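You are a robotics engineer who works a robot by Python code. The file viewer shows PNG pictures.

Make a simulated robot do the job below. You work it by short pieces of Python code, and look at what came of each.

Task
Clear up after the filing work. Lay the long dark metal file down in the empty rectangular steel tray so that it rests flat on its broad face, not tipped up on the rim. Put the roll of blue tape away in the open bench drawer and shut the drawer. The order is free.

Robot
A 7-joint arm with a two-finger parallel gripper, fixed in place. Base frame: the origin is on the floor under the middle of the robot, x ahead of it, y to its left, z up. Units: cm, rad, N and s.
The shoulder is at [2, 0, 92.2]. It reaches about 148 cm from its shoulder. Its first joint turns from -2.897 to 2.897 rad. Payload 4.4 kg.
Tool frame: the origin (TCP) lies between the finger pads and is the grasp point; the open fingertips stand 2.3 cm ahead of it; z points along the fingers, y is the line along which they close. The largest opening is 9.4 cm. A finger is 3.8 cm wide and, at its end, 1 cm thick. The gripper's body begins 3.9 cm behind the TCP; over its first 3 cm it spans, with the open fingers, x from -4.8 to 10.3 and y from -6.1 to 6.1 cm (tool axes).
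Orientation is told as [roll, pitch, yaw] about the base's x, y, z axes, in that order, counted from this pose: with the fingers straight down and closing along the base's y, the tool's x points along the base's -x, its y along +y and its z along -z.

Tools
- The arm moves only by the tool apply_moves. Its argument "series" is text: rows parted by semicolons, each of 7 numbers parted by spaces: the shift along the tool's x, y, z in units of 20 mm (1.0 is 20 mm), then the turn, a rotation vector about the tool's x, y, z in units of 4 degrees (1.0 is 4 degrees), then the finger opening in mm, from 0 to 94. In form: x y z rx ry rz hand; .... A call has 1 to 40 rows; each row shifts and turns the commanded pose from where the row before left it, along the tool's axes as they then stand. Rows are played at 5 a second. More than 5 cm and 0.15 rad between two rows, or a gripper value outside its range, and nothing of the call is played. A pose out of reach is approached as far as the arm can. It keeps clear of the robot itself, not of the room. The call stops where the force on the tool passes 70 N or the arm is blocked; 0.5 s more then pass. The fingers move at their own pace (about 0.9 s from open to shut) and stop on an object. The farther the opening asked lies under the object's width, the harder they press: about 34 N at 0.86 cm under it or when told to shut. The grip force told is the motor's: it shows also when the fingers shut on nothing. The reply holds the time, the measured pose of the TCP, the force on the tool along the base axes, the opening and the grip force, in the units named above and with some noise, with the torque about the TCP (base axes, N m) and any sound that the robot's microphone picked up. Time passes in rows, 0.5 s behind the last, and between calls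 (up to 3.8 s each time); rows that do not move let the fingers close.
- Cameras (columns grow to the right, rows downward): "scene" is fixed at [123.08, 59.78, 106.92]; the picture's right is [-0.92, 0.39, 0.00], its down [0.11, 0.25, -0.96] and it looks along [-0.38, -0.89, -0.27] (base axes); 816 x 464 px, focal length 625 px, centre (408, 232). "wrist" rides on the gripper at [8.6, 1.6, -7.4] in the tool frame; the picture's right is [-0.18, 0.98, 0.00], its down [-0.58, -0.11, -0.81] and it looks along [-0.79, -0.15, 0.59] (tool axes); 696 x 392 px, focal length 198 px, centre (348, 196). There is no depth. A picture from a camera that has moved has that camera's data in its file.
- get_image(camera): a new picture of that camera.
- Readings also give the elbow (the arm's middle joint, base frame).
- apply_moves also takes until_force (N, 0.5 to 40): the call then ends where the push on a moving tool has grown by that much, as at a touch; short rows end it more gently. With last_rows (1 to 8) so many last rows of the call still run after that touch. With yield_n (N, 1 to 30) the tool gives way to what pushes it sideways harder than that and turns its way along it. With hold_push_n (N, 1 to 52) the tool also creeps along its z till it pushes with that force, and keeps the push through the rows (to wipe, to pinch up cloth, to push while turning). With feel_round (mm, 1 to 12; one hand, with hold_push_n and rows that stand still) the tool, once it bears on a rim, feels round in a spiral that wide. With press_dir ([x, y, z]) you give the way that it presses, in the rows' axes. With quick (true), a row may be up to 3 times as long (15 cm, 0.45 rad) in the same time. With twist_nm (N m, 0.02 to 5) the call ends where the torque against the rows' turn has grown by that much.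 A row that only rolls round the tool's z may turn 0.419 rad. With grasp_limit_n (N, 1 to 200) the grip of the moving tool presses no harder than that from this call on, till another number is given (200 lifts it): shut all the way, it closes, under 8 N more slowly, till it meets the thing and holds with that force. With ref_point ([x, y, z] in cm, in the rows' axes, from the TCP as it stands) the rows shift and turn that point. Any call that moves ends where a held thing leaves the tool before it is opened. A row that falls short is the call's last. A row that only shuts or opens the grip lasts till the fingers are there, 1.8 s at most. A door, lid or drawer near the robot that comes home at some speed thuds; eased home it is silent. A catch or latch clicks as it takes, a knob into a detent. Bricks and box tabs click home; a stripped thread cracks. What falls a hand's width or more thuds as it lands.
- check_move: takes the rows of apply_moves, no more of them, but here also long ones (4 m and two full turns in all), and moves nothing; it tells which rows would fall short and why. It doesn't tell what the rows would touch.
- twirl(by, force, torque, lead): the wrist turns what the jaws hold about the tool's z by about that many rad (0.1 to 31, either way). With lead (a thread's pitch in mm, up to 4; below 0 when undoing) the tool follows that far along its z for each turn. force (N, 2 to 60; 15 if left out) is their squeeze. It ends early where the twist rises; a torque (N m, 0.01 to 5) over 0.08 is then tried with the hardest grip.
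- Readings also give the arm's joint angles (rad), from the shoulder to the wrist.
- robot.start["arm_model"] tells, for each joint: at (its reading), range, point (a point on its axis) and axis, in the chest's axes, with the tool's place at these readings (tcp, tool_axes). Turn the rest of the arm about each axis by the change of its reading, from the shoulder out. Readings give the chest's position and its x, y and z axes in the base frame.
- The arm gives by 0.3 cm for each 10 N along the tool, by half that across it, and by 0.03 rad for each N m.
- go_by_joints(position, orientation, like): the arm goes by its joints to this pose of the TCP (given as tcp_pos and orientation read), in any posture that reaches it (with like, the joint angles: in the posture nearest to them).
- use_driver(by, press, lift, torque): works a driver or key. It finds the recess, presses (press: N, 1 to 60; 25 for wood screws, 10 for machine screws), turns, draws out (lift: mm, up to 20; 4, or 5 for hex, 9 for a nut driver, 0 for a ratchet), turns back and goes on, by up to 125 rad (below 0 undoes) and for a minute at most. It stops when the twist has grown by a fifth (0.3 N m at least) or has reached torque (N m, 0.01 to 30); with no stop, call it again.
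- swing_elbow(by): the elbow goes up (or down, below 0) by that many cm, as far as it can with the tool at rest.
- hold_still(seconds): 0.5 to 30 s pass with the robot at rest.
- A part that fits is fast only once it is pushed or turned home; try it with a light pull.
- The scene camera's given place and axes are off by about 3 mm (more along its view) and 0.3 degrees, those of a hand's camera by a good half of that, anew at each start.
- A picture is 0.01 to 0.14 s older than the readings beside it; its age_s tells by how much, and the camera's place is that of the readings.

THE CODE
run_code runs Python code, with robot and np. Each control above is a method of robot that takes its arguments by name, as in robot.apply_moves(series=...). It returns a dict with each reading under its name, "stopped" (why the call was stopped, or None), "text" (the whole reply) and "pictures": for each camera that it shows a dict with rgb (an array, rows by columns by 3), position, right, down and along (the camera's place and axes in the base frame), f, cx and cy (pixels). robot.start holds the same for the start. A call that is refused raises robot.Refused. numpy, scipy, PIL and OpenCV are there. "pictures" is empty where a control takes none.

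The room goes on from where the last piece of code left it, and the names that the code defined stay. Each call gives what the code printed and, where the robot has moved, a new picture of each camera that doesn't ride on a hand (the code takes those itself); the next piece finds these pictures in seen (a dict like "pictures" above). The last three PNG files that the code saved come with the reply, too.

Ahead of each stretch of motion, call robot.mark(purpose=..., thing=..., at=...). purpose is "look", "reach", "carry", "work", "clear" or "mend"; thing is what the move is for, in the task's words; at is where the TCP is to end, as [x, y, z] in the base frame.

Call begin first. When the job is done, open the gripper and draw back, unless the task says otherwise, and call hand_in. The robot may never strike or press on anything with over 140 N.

Request:
begin()

```text
The code runs in /workdir/runs/start0.
time: 0.0
tcp_pos: [63.84, -3.21, 103.39]
orientation: [-0.001, 0.0, 0.001]
wrist_force: [0.2, -0.3, -0.2]
moment: [-0.01, -0.01, 0.0]
grip_width: 9.4
finger_force: 0.0
joint angles: [0.051, -0.098, 0.375, 1.983, 0.0, 0.88, -0.051]
elbow: [12.54, -0.68, 157.12]
chest position: [-0.14, 0.04, 92.11]
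chest axes: [[1.0, 0.0002, 0.0], [-0.0002, 1.0, 0.0], [0.0, 0.0, 1.0]]
at 0 s; pictures: scene
```

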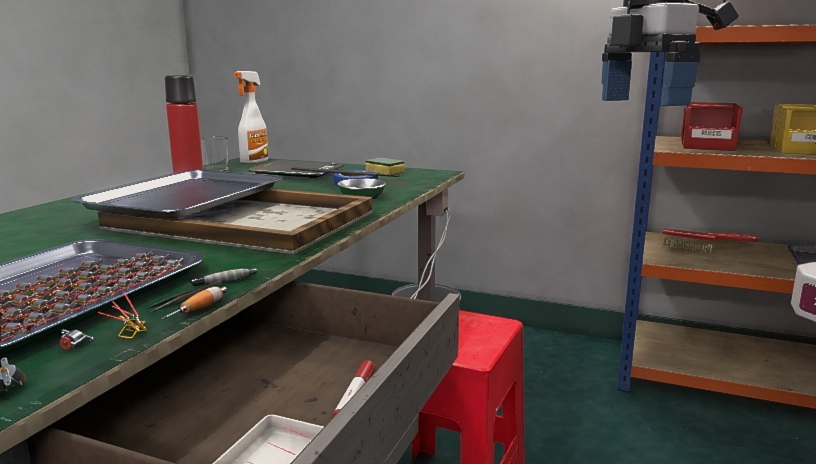

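```python
from PIL import Image
import json
print(robot.start.keys())
print(robot.start['arm_model'])
s=robot.get_image(camera='scene'); w=robot.get_image(camera='wrist')
S=s['pictures']['scene']; W=w['pictures']['wrist']
for P in (S,W): print({k:v for k,v in P.items() if k!='rgb'})
Image.fromarray(W['rgb']).resize((1392,784),Image.LANCZOS).save('w.png')
Image.fromarray(S['rgb']).resize((1632,928),Image.LANCZOS).save('s.png')
Image.fromarray(S['rgb'][120:270,170:470]).resize((1500,750),Image.LANCZOS).save('s2.png')
```

```text
dict_keys(['stopped', 'text', 'time', 'tcp_pos', 'orientation', 'wrist_force', 'moment', 'grip_width', 'finger_force', 'joint angles', 'elbow', 'chest position', 'chest axes', 'pictures', 'arm_model'])
{'at': [0.05114, -0.09739, 0.37559, 1.98339, 0.0, 0.88, -0.05131], 'range': [[-2.86234, 2.86234], [-1.46608, 2.05949], [-0.45379, 1.65806], [0.03491, 2.56563], [-2.86234, 2.86234], [-2.00713, 2.00713], [-3.00197, 3.00197]], 'point': [[2.0, 0.0, -22.19], [2.0, 0.0, 0.0], [-1.28, 0.17, 33.64], [12.68, -0.55, 64.8], [31.17, -1.49, 55.85], [63.83, -3.16, 28.81], [63.83, -3.16, 21.81]], 'axis': [[0.0, 0.0, -1.0], [0.051, 0.9987, 0.0], [0.051, 0.9987, 0.0], [0.051, 0.9987, 0.0], [0.7698, -0.0393, -0.6371], [0.051, 0.9987, 0.0], [0.0, -0.0001, -1.0]], 'slides': [False, False, False, False, False, False, False], 'tcp': [63.83, -3.16, 11.11], 'tool_axes': [[-1.0, -0.0003, 0.0], [-0.0003, 1.0, -0.0001], [0.0, -0.0001, -1.0]]}
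{'position': array([123.08,  59.78, 106.92]), 'right': array([-0.9195,  0.393 ,  0.    ]), 'down': array([ 0.1059,  0.2478, -0.963 ]), 'along': array([-0.3785, -0.8855, -0.2695]), 'f': 624.9, 'cx': 408.0, 'cy': 232.0, 'age_s': 0.044}
{'position': array([ 55.11,  -1.52, 110.74]), 'right': array([ 1.828e-01,  9.832e-01, -5.000e-04]), 'down': array([ 0.582 , -0.1077,  0.806 ]), 'along': array([ 0.7923, -0.1477, -0.592 ]), 'f': 198.0, 'cx': 348.0, 'cy': 196.0, 'age_s': 0.042}
at 0 s; pictures: w.png, s.png, s2.png
```

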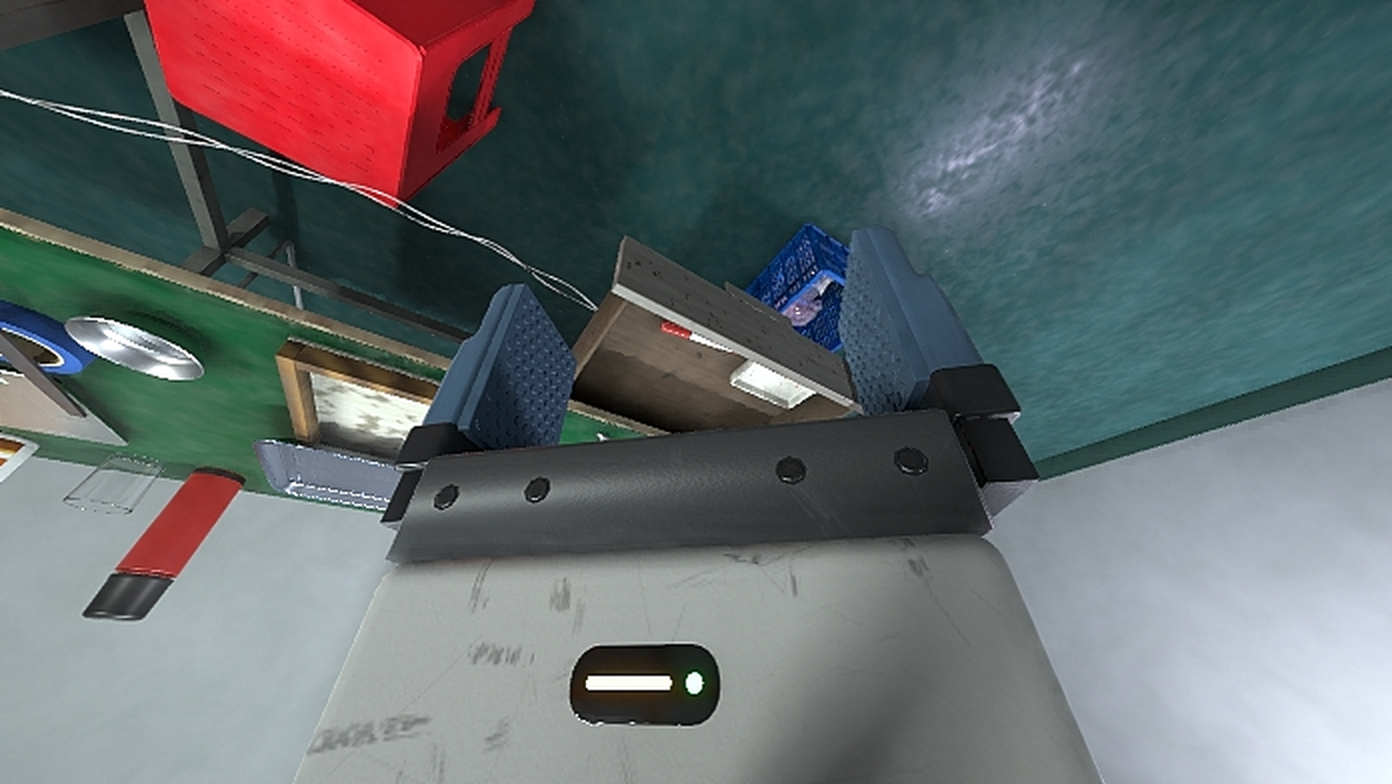

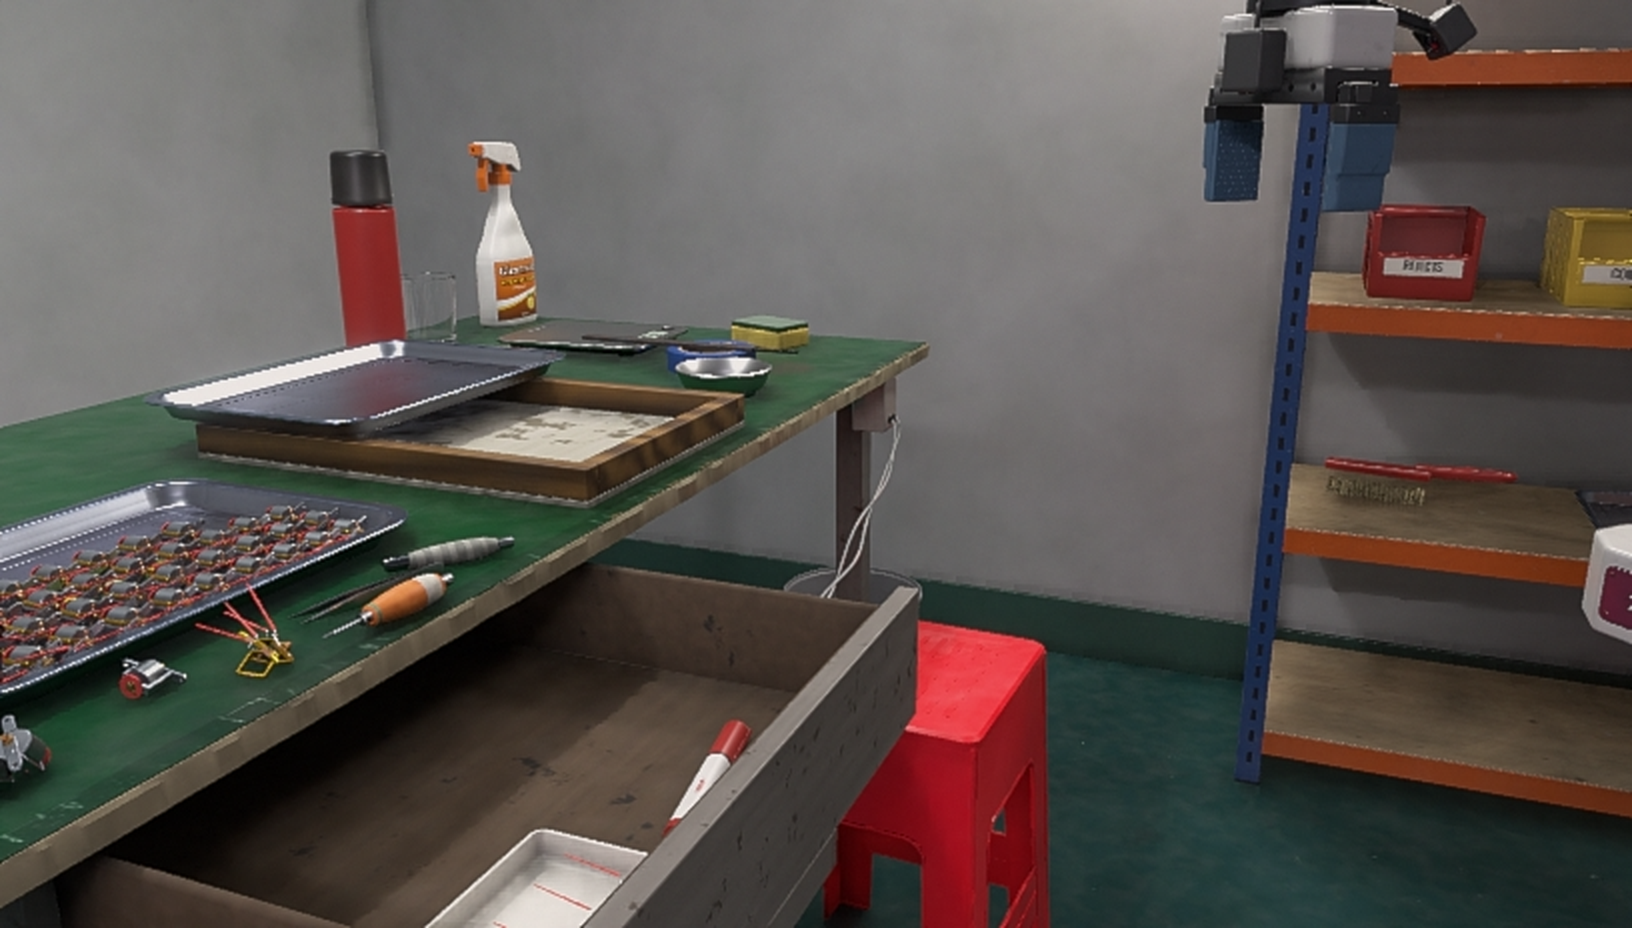

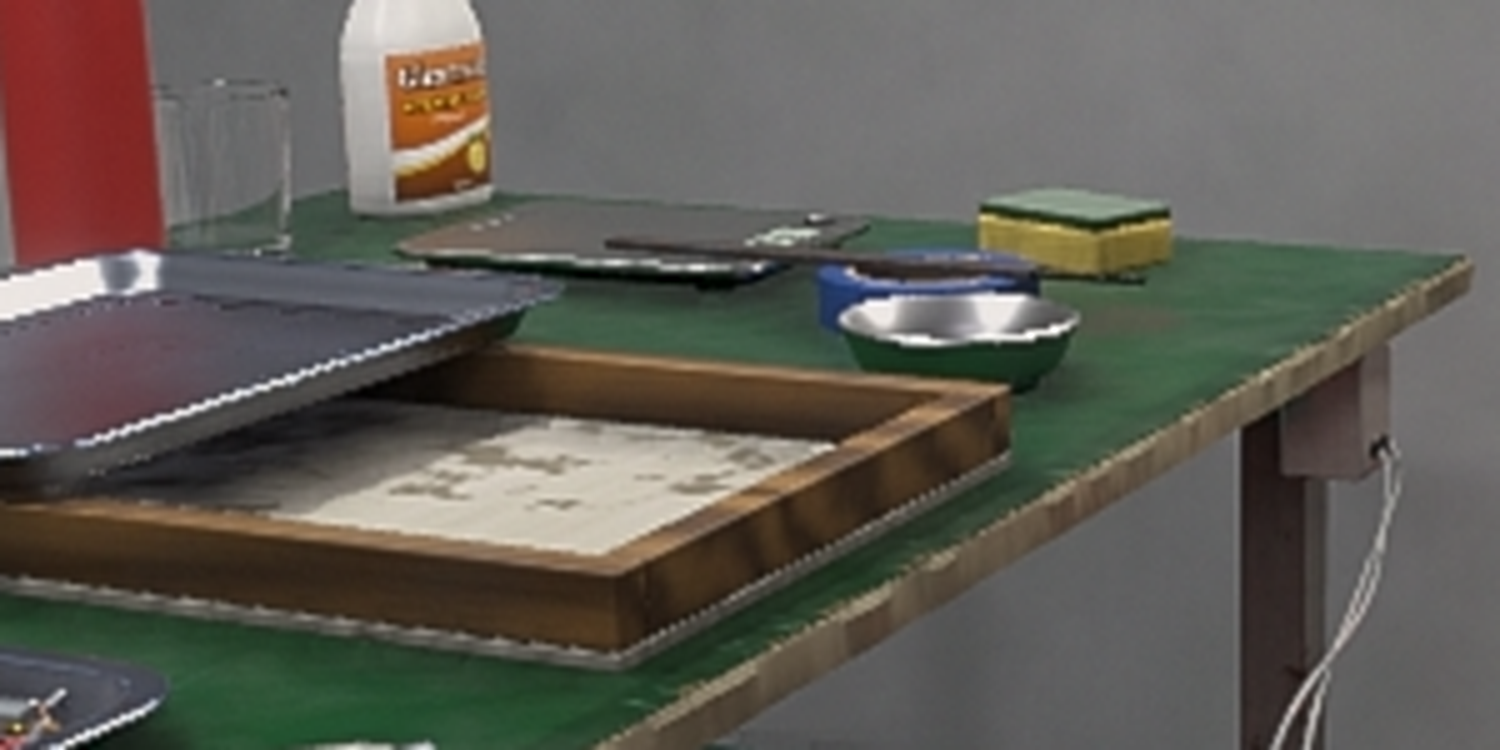

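```python
import cv2
from scipy.spatial.transform import Rotation as Rot
def grab(cam,n=6):
    Ps=[robot.get_image(camera=cam)['pictures'][cam] for i in range(n)]
    P=dict(Ps[0]); P['rgb']=np.clip(np.mean([p['rgb'].astype(float) for p in Ps],0),0,255).astype(np.uint8)
    for k in ('position','right','down','along'): P[k]=np.mean([np.array(p[k]) for p in Ps],0)
    return P
def ray(P,u,v):
    d=np.array(P['along'])+np.array(P['right'])*(u-P['cx'])/P['f']+np.array(P['down'])*(v-P['cy'])/P['f']
    return np.array(P['position']),d/np.linalg.norm(d)
def onz(P,u,v,z):
    o,d=ray(P,u,v); return o+d*(z-o[2])/d[2]
def proj(P,X):
    d=np.array(X,float)-P['position']; z=d@P['along']
    return np.stack([P['cx']+P['f']*(d@P['right'])/z,P['cy']+P['f']*(d@P['down'])/z],-1)
def tri(obs):
    A=np.zeros((3,3));b=np.zeros(3)
    for P,u,v in obs:
        o,d=ray(P,u,v);M=np.eye(3)-np.outer(d,d);A+=M;b+=M@o
    X=np.linalg.solve(A,b)
    return X.round(2),[ (proj(P,X)-[u,v]).round(1).tolist() for P,u,v in obs]
def crop(P,x0,y0,x1,y1,k,name,gam=1.0,step=10,pts=None):
    im=P['rgb'][y0:y1,x0:x1]
    im=(255*(im/255.)**gam).astype(np.uint8)
    im=np.array(Image.fromarray(im).resize(((x1-x0)*k,(y1-y0)*k),Image.BICUBIC))
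    for x in range((x0//step+1)*step,x1,step):
        cv2.line(im,((x-x0)*k,0),((x-x0)*k,8),(255,255,0),1); cv2.putText(im,str(x),((x-x0)*k-12,22),0,0.42,(255,255,0),1)
    for y in range((y0//step+1)*step,y1,step):
        cv2.line(im,(0,(y-y0)*k),(8,(y-y0)*k),(255,255,0),1); cv2.putText(im,str(y),(10,(y-y0)*k+4),0,0.42,(255,255,0),1)
    if pts is not None:
        for X in pts:
            u,v=proj(P,X); cv2.circle(im,(int((u-x0)*k),int((v-y0)*k)),2,(255,0,255),-1)
    Image.fromarray(im).save(name)
S0=grab('scene');W0=grab('wrist')
crop(S0,240,145,420,210,9,'a.png',0.7)
crop(W0,0,90,220,270,6,'b.png',0.7)
crop(W0,270,100,450,230,8,'c.png',0.7)
```

```text
at 0 s; pictures: a.png, b.png, c.png
```

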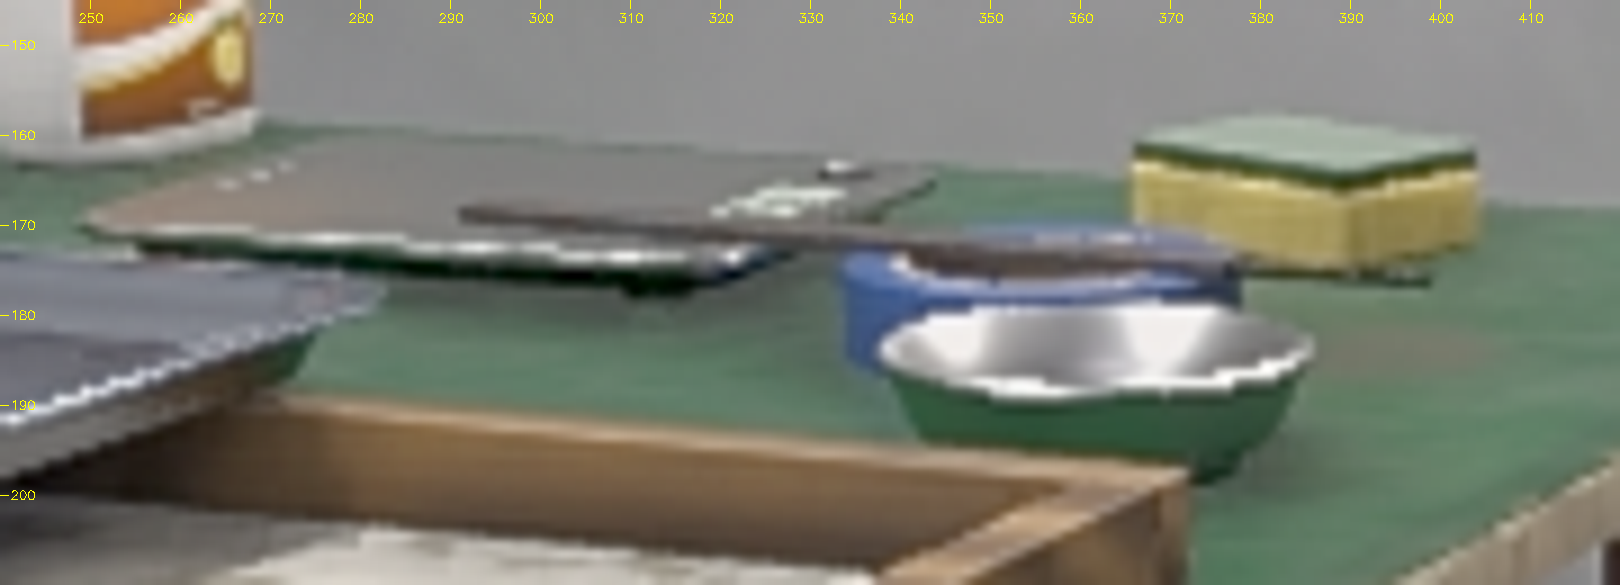

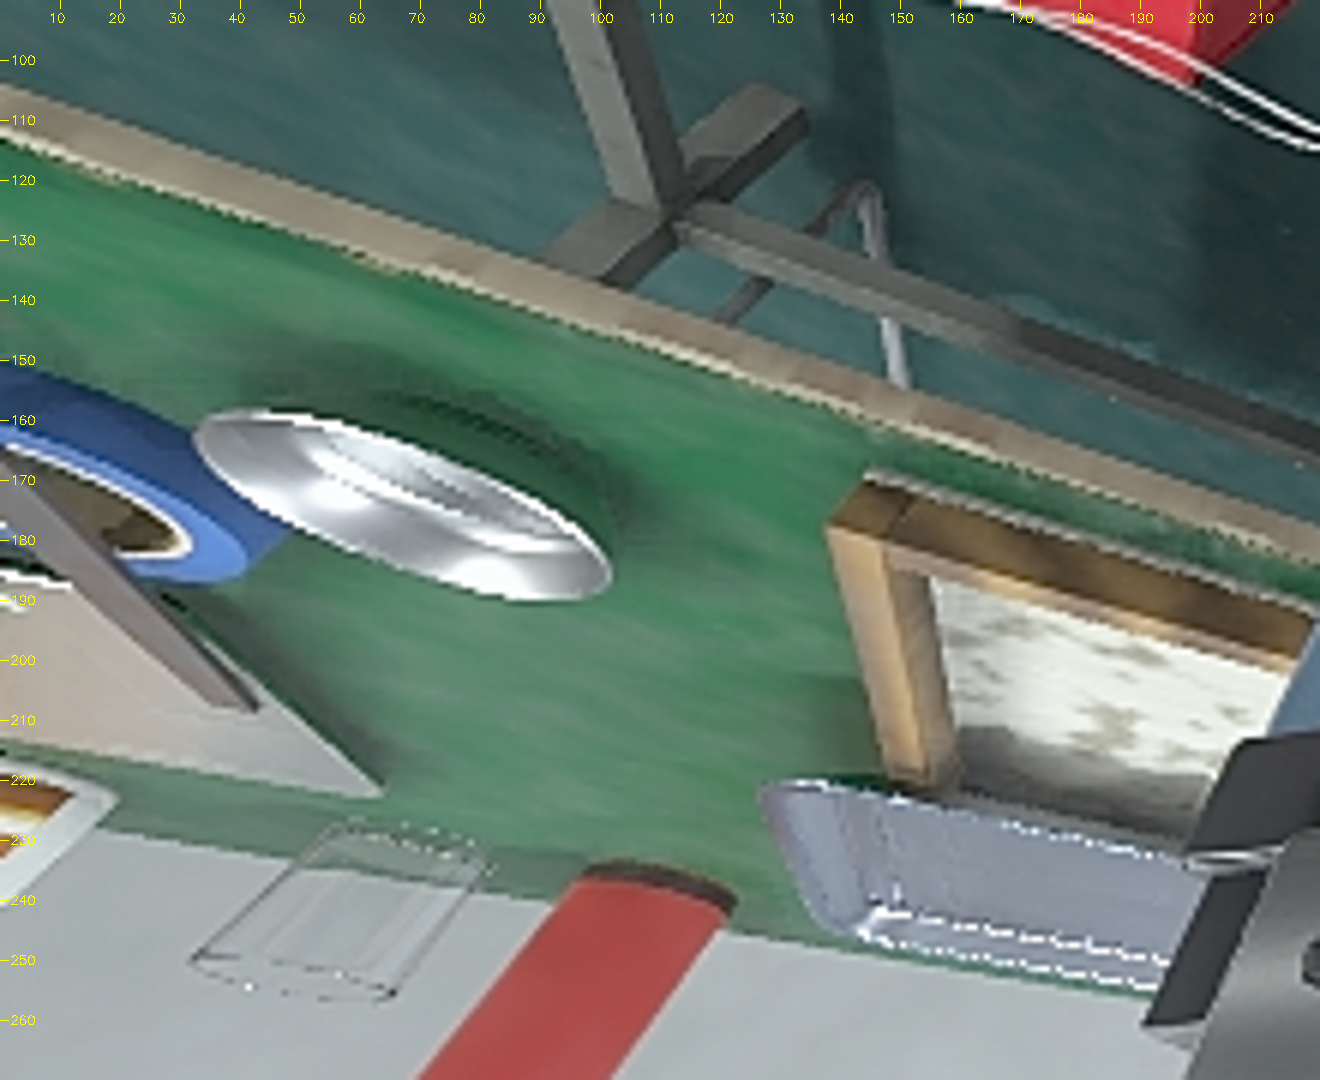

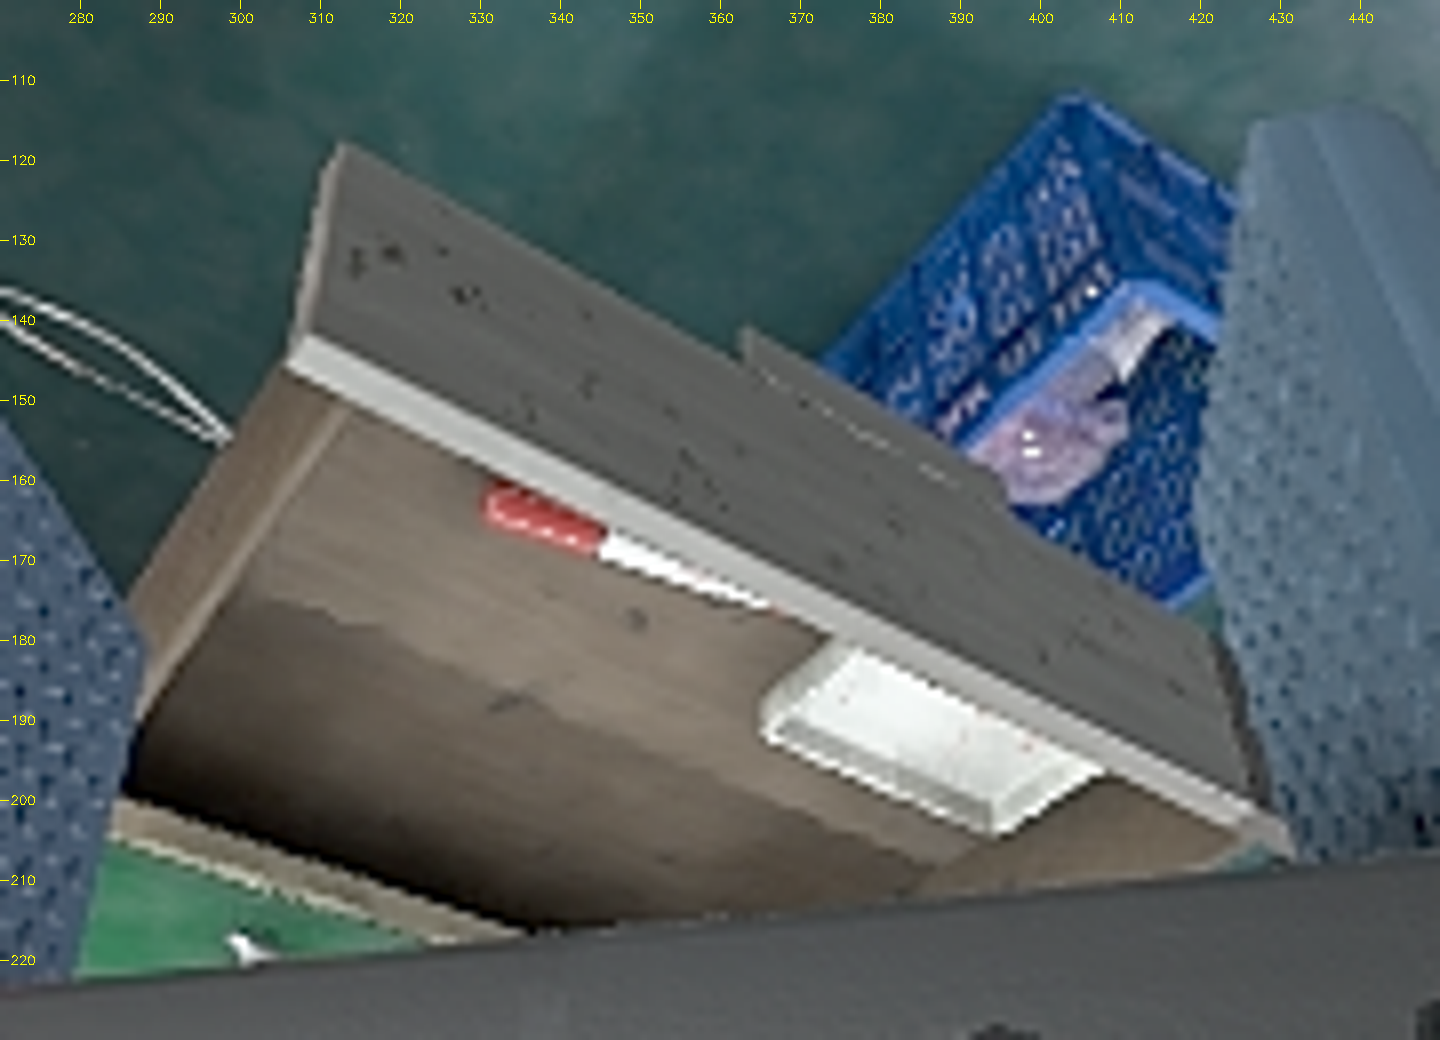

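```python
print('wood corner top',tri([(S0,372,197.2),(W0,138,178)]))
print('wood corner bot',tri([(S0,372,212),(W0,144,168.5)]))
print('file tip',tri([(S0,291.3,168.3),(W0,40,208)]))
print('scale corner',tri([(S0,249,170),(W0,64,222.5)]))
print('drawer top front corner',tri([(S0,458.5,294.5),(W0,308.7,141.5)]))
print('drawer bot front corner',tri([(S0,457.5,356),(W0,313,117.7)]))
print('bowl',tri([(S0,362,183.7),(W0,67,174)]))
print('marker',tri([(S0,369,362),(W0,331,162.5)]))
print('white tray',tri([(S0,269,415),(W0,365.5,192)]))
print('steel tray corner',tri([(S0,283,177.5),(W0,127,221)]))
crop(S0,60,150,300,250,7,'a.png',0.7)
crop(S0,200,260,500,464,5,'b.png',0.7)
```

```text
wood corner top (array([ 80.93, -57.36,  79.4 ]), [[0.2, 0.4], [-0.2, 0.3]])
wood corner bot (array([ 80.83, -57.82,  76.23]), [[0.1, 0.2], [-0.1, 0.2]])
file tip (array([  87.38, -101.47,   78.7 ]), [[0.2, 0.6], [-0.3, 0.4]])
scale corner (array([  97.01, -109.82,   77.58]), [[0.2, 0.5], [-0.3, 0.3]])
drawer top front corner (array([ 82.57, -15.98,  73.39]), [[0.6, 0.5], [-0.2, 0.4]])
drawer bot front corner (array([ 82.57, -15.98,  63.57]), [[0.1, 0.1], [-0.1, 0.0]])
bowl (array([ 77.3 , -73.92,  78.77]), [[0.4, 0.9], [-0.5, 0.8]])
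marker (array([ 96.99, -14.79,  65.96]), [[0.8, 0.8], [-0.2, 0.4]])
white tray (array([112.68,  -5.75,  66.78]), [[0.0, -0.0], [-0.0, -0.0]])
steel tray corner (array([ 94.81, -77.06,  81.26]), [[-0.1, -0.4], [0.1, -0.3]])
at 0 s; pictures: a.png, b.png
```

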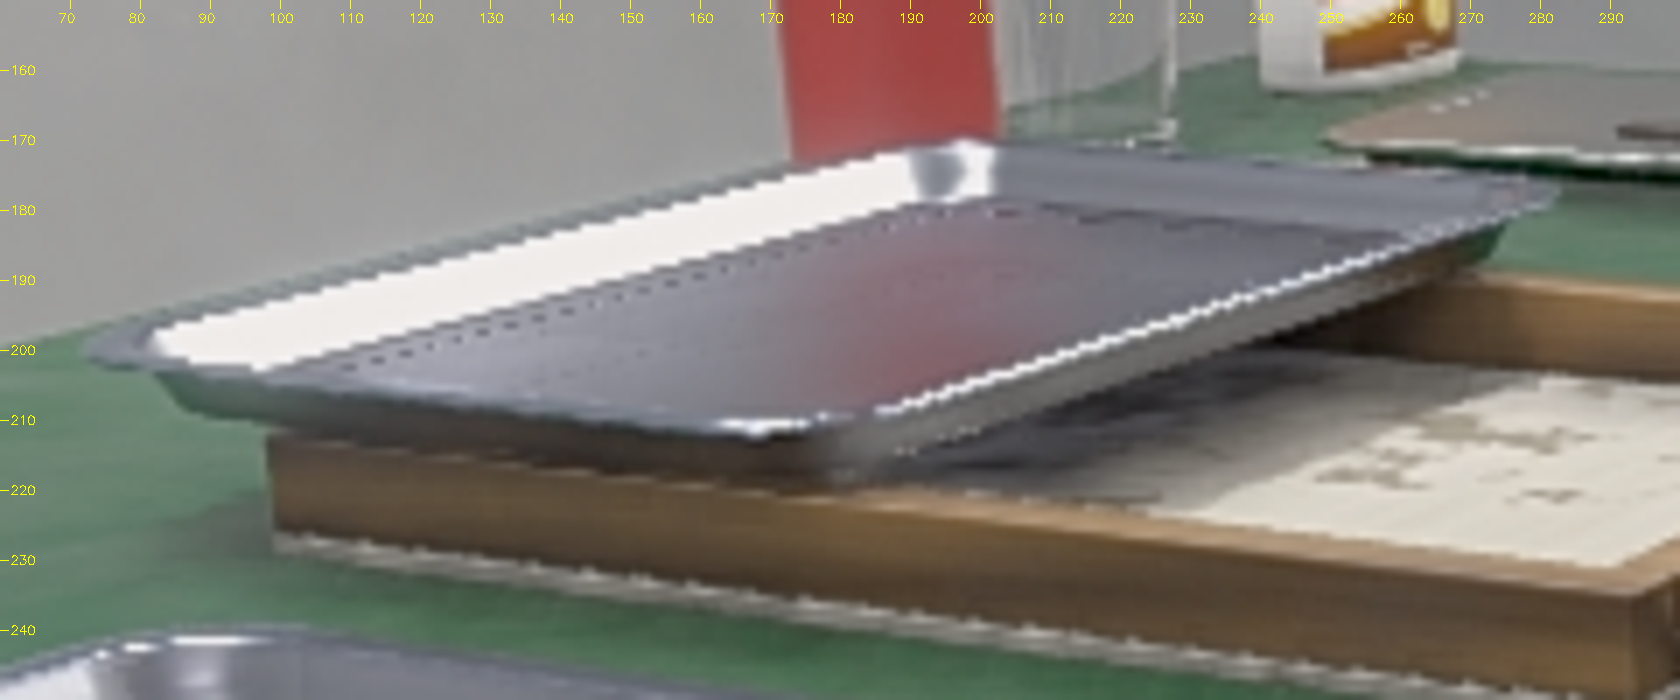

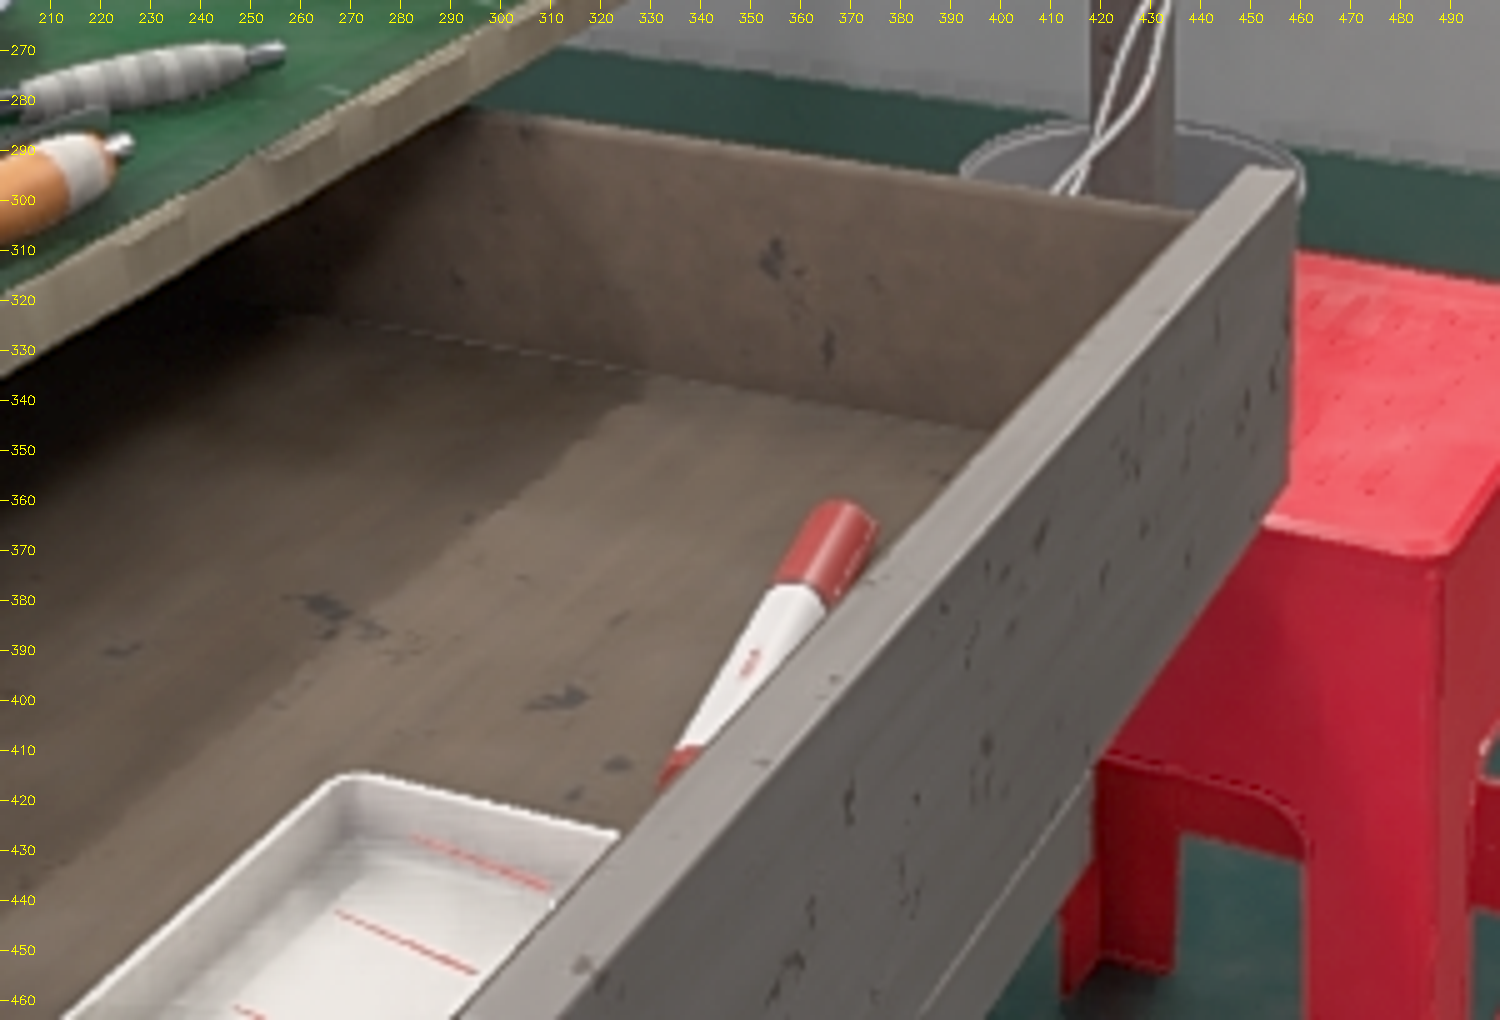

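```python
def pz(P,pts,z,name=''):
    for u,v in pts: print(name,(u,v),onz(P,u,v,z).round(1))
pz(S0,[(464,171),(200,319),(0,431),(305,260)],76,'edge')
pz(W0,[(0,112),(150,161),(220,184),(284,204)],76,'edge W')
pz(S0,[(458.5,294.5),(306,464),(449.5,293),(290,464)],73.4,'drawer front top')
pz(W0,[(308.7,141.5),(430.5,202.5),(306,145)],73.4,'drawer front top W')
pz(S0,[(72,200.5),(170,212.5),(283,177.5),(198,169.5)],81.3,'tray')
pz(S0,[(98,212.3),(293,235),(372,197.2)],79.3,'wood')
pz(S0,[(291.3,168.3),(378,174),(399,176)],78.7,'file')
pz(S0,[(333.5,174),(378,175)],78.4,'tape')
def ortho(P,z,x0,x1,y0,y1,k,name=None,gam=0.8,grid=5):
    # picture: up = +x, left=+y
    H=int((x1-x0)*k);Wd=int((y1-y0)*k)
    xs=x1-(np.arange(H)+.5)/k; ys=y1-(np.arange(Wd)+.5)/k
    X=np.stack(list(np.meshgrid(xs,ys,indexing='ij'))+[np.full((H,Wd),z)],-1)
    uv=proj(P,X).astype(np.float32)-0.5
    bad=((X-P['position'])@P['along'])<=0; uv[bad]=-100
    im=cv2.remap(P['rgb'],uv[...,0],uv[...,1],cv2.INTER_CUBIC)
    im=(255*(im/255.)**gam).astype(np.uint8)
    for x in range(int(np.ceil(x0/grid))*grid,int(x1)+1,grid):
        r=int((x1-x)*k); cv2.putText(im,str(x),(2,r+4),0,0.42,(255,255,0),1)
        for y in range(int(np.ceil(y0/grid))*grid,int(y1)+1,grid):
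            c=int((y1-y)*k); cv2.drawMarker(im,(c,r),(255,255,0),cv2.MARKER_CROSS,5,1)
    for y in range(int(np.ceil(y0/grid))*grid,int(y1)+1,grid):
        c=int((y1-y)*k); cv2.putText(im,str(y),(c-14,12),0,0.42,(255,255,0),1)
    if name: Image.fromarray(im).save(name)
    return im
ortho(S0,78.5,40,150,-135,30,8,'a.png',grid=10);ortho(W0,78.5,40,150,-135,30,8,'b.png',grid=10);
```

```text
edge (464, 171) [ 40.1 -94.3  76. ]
edge (200, 319) [118.7 -15.4  76. ]
edge (0, 431) [136.8   2.7  76. ]
edge (305, 260) [101.1 -33.1  76. ]
edge W (0, 112) [ 63.5 -69.7  76. ]
edge W (150, 161) [ 79.1 -54.1  76. ]
edge W (220, 184) [ 89.8 -43.6  76. ]
edge W (284, 204) [102.1 -30.7  76. ]
drawer front top (458.5, 294.5) [ 82.6 -16.2  73.4]
drawer front top (306, 464) [113.   13.9  73.4]
drawer front top (449.5, 293) [ 83.5 -17.2  73.4]
drawer front top (290, 464) [114.2  13.4  73.4]
drawer front top W (308.7, 141.5) [ 82.4 -15.9  73.4]
drawer front top W (430.5, 202.5) [113.7  15.5  73.4]
drawer front top W (306, 145) [ 83.3 -16.9  73.4]
tray (72, 200.5) [135.9 -68.8  81.3]
tray (170, 212.5) [119.7 -51.8  81.3]
tray (283, 177.5) [ 94.9 -76.4  81.3]
tray (198, 169.5) [111.2 -94.4  81.3]
wood (98, 212.3) [131.7 -65.9  79.3]
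wood (293, 235) [102.  -36.6  79.3]
wood (372, 197.2) [ 80.7 -58.2  79.3]
file (291.3, 168.3) [  87.2 -102.3   78.7]
file (378, 174) [ 69.2 -85.5  78.7]
file (399, 176) [ 65.4 -80.9  78.7]
tape (333.5, 174) [ 78.9 -91.5  78.4]
tape (378, 175) [ 69.1 -85.8  78.4]
at 0 s; pictures: a.png, b.png
```

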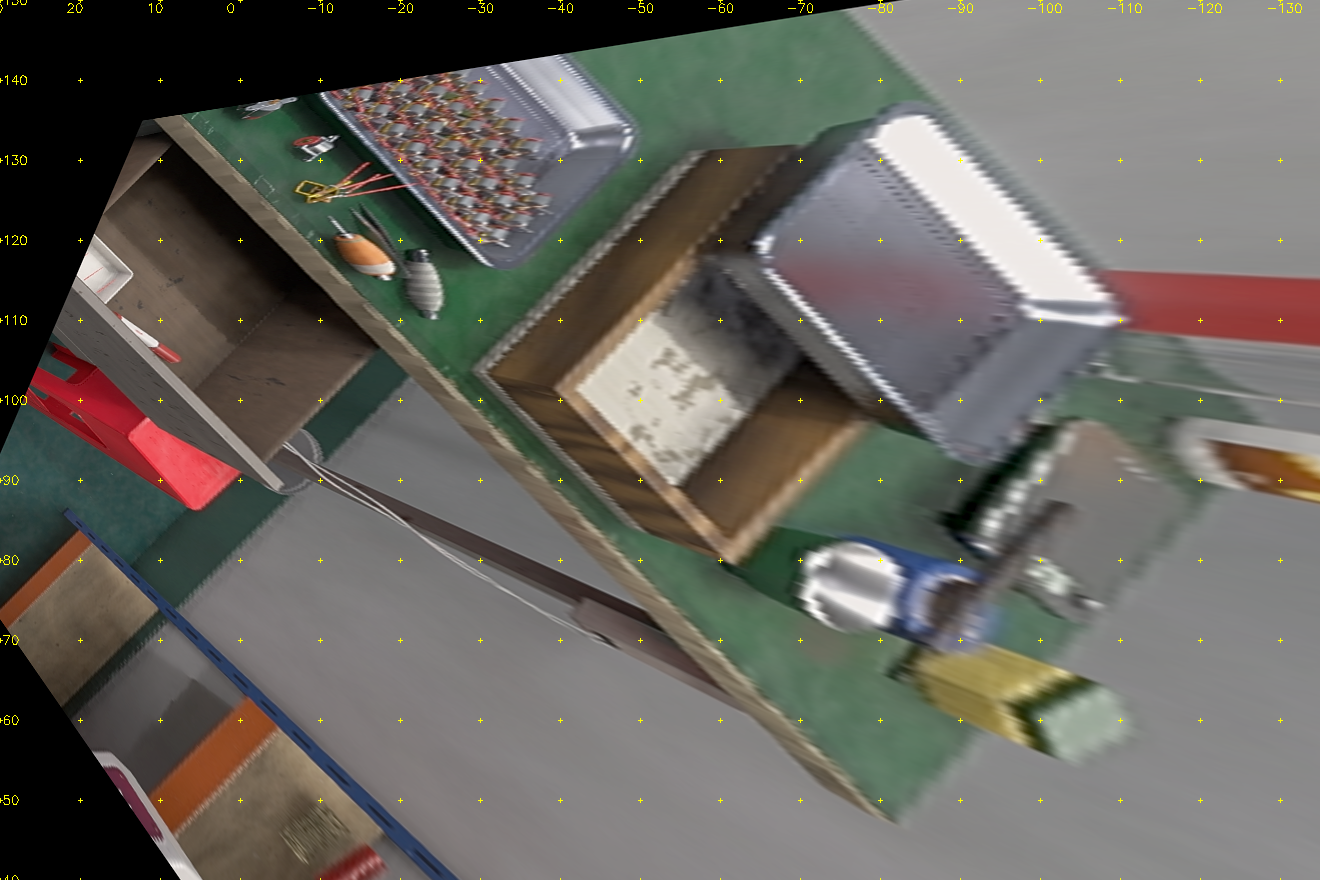

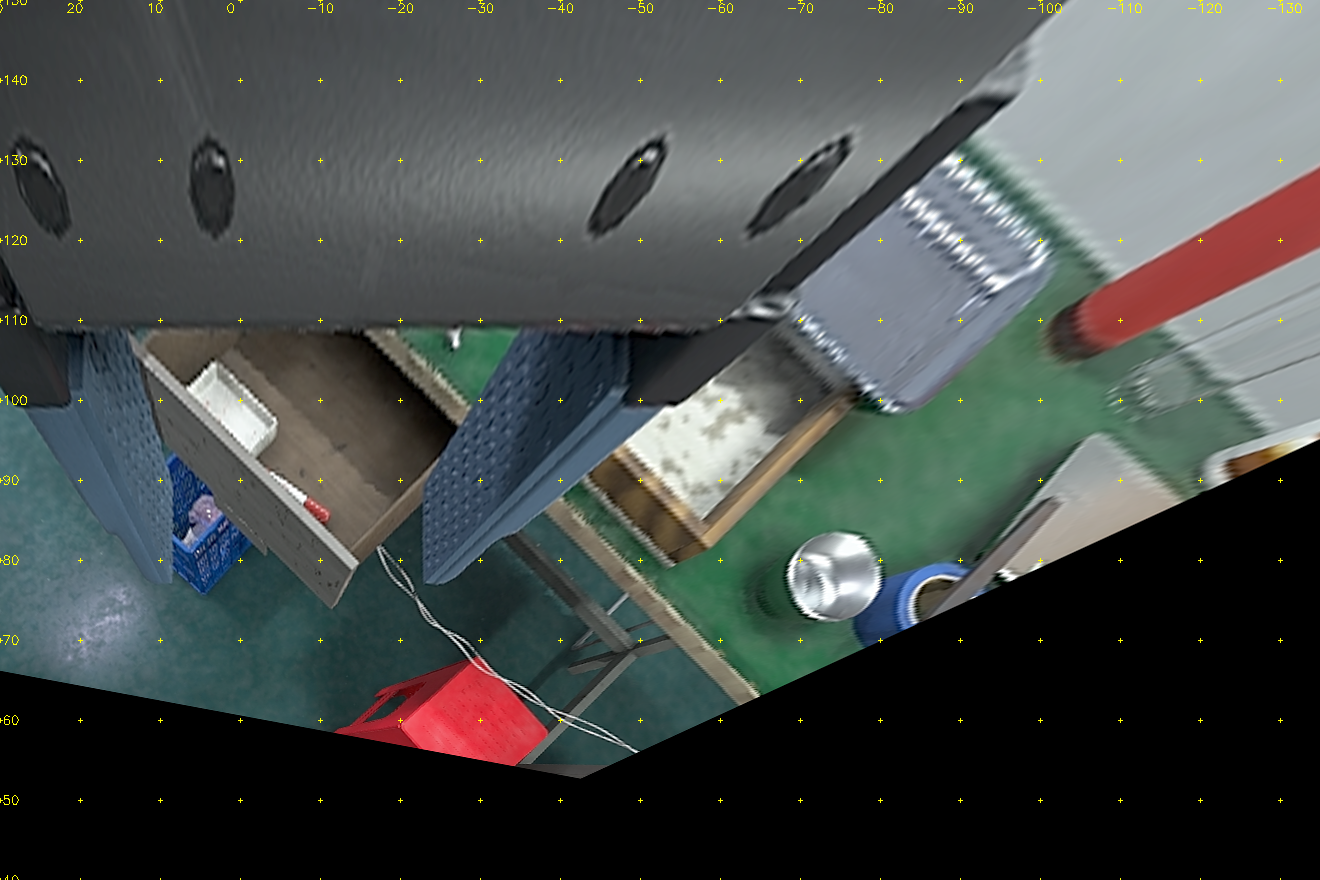

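```python
from scipy.spatial.transform import Slerp
from scipy.interpolate import CubicSpline
R0=np.diag([-1.,1,-1]); q=np.sqrt(.5)
def B(a,b,z): return np.array([(a+b)*q,(b-a)*q,z])
def toB(X): X=np.asarray(X,float); return np.stack([(X[...,0]-X[...,1])*q,(X[...,0]+X[...,1])*q,X[...,2]],-1)
def Rof(rpy): return Rot.from_euler('xyz',rpy).as_matrix()@R0
def Ryaw(deg): return Rof([0,0,np.radians(deg)])
def state(n=4):
    rs=[robot.get_image(camera='wrist') for i in range(n)]
    return rs
r=robot.get_image(camera='wrist'); print(r.keys()); print(r['text'])
cmd=[np.array([63.83,-3.18,103.35]),Ryaw(0)]
def rows_from(poses,grips,start=None):
    p,R=start or cmd; out=[]
    for (p2,R2),g in zip(poses,grips):
        d=R.T@(p2-p)/2; w=Rot.from_matrix(R.T@R2).as_rotvec()/np.radians(4)
        out.append(' '.join('%.4f'%v for v in list(d)+list(w))+' %.1f'%g); p,R=p2,R2
    return '; '.join(out)
for yaw in (45,-135):
  for a,b in [(126,30),(128,30),(130,30),(132,30)]:
    ps=[(B(121,-10,90),Ryaw(-45)),(B(121,-10,80.5),Ryaw(-45)),(B(121,-10,90),Ryaw(-45)),(B(a,b,88),Ryaw(yaw)),(B(a,b,81.7),Ryaw(yaw))]
    print(yaw,a,b,robot.check_move(series=rows_from(ps,[50]*5))['text'])
```

```text
dict_keys(['stopped', 'text', 'taken', 'pictures'])
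taken
45 126 30 every row is in reach
45 128 30 every row is in reach
45 130 30 would fall short: row 4, 5 (row 4: the arm is stretched; short by 4.5 cm and 0.175 rad; no clear posture reaches the last pose from here)
45 132 30 would fall short: row 4, 5 (row 4: the arm is stretched; short by 8.6 cm and 0.314 rad; no clear posture reaches the last pose from here)
-135 126 30 every row is in reach
-135 128 30 every row is in reach
-135 130 30 would fall short: row 4, 5 (row 4: the arm is stretched; short by 4.5 cm and 0.175 rad; no clear posture reaches the last pose from here)
-135 132 30 would fall short: row 4, 5 (row 4: the arm is stretched; short by 8.6 cm and 0.314 rad; no clear posture reaches the last pose from here)
at 0 s; pictures: scene
```

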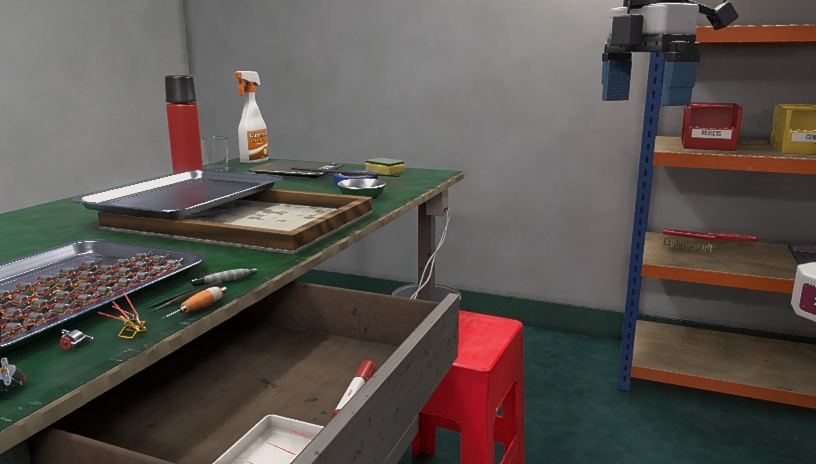

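```python
grip=[94.]
def path(wps,g=None,vmax=4.0,wmax=0.11,gspan=(0,1),nmin=3):
    # wps: list of (pos,R); smooth path through them, eased at both ends
    P=[cmd[0]]+[np.array(w[0],float) for w in wps]; Rs=[cmd[1]]+[w[1] for w in wps]
    seg=[max(np.linalg.norm(P[i+1]-P[i])/vmax,np.linalg.norm(Rot.from_matrix(Rs[i].T@Rs[i+1]).as_rotvec())/wmax,1e-3) for i in range(len(wps))]
    t=np.r_[0,np.cumsum(seg)]
    from scipy.interpolate import PchipInterpolator
    cs=PchipInterpolator(t,toB(np.array(P))); sl=Slerp(t,Rot.from_matrix(Rs))
    n=max(nmin,int(np.ceil(t[-1]))+2)
    while True:
        v=np.minimum(1,np.minimum(np.arange(n)+.7,n-np.arange(n)-.5)/2.5); s=np.cumsum(v)/v.sum()
        ps=[(B(*cs(min(x*t[-1],t[-1]))),sl(min(x*t[-1],t[-1])).as_matrix()) for x in s]
        st=np.linalg.norm(np.diff([P[0]]+[p[0] for p in ps],axis=0),axis=1)
        if st.max()<min(4.8,vmax*1.25): break
        n+=1
    g=grip[0] if g is None else g
    gs=[grip[0]+(g-grip[0])*(1. if x>=gspan[0] else 0.) for x in s]
    return ps,gs
def brief(r):
    print('stopped:',r['stopped'],'| B',toB(r['tcp_pos']).round(2),'rpy',np.degrees(r['orientation']).round(1),'F',r['wrist_force'],'M',r['moment'],'w',r['grip_width'],r['finger_force'],'t',r['time'])
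def go(wps,g=None,vmax=4.0,wmax=0.11,gspan=(0,1),nmin=3,**kw):
    ps,gs=path(wps,g,vmax,wmax,gspan,nmin); assert len(ps)<=40,len(ps)
    ser=rows_from(ps,gs); c=robot.check_move(series=ser)['text']
    if 'every row' not in c: print('NOT MOVED',c); return None
    r=robot.apply_moves(series=ser,**kw); grip[0]=gs[-1]
    if r['stopped']: cmd[0]=np.array(r['tcp_pos'],float); cmd[1]=Rof(r['orientation'])
    else: cmd[0],cmd[1]=ps[-1]
    print(len(ps),'rows'); print(r['text']); brief(r); print('cmd B',toB(cmd[0]).round(2)); return r
robot.mark(purpose='reach',thing='long dark metal file',at=B(121,-10,80.6).round(1).tolist())
r=go([(B(107,-1,99),Ryaw(-45))],g=50)
W1=grab('wrist');S1=grab('scene')
Image.fromarray(W1['rgb']).resize((1392,784),Image.LANCZOS).save('w.png')
def orthoB(P,z,a0,a1,b0,b1,k,name=None,gam=0.8,grid=5):
    Q=dict(P)
    for kk in ('position','right','down','along'): Q[kk]=toB(P[kk])
    return ortho(Q,z,a0,a1,b0,b1,k,name,gam,grid)
orthoB(W1,78.7,98,145,-30,12,24,'a.png');orthoB(W1,81.3,112,152,5,55,24,'b.png');
```

```text
21 rows
time: 4.7
tcp_pos: [75.08, -76.49, 98.98]
orientation: [0.0, 0.004, -0.782]
wrist_force: [-0.6, 0.0, -1.1]
moment: [0.01, -0.02, 0.0]
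grip_width: 5.02
finger_force: 0.1
joint angles: [0.808, 0.597, 0.243, 1.178, 0.0, 1.129, -0.026]
elbow: [34.58, -34.32, 139.41]
joints allow a turn about the tool's z of: [2.967, -2.967]
chest position: [-0.14, 0.04, 92.11]
chest axes: [[1.0, -0.0001, 0.0], [0.0001, 1.0, 0.0], [0.0, 0.0, 1.0]]
stopped: None | B [107.18  -1.    98.98] rpy [  0.    0.2 -44.8] F [-0.6, 0.0, -1.1] M [0.01, -0.02, 0.0] w 5.02 0.1 t 4.7
cmd B [107.  -1.  99.]
at 5 s; pictures: scene, w.png, a.png, b.png
```

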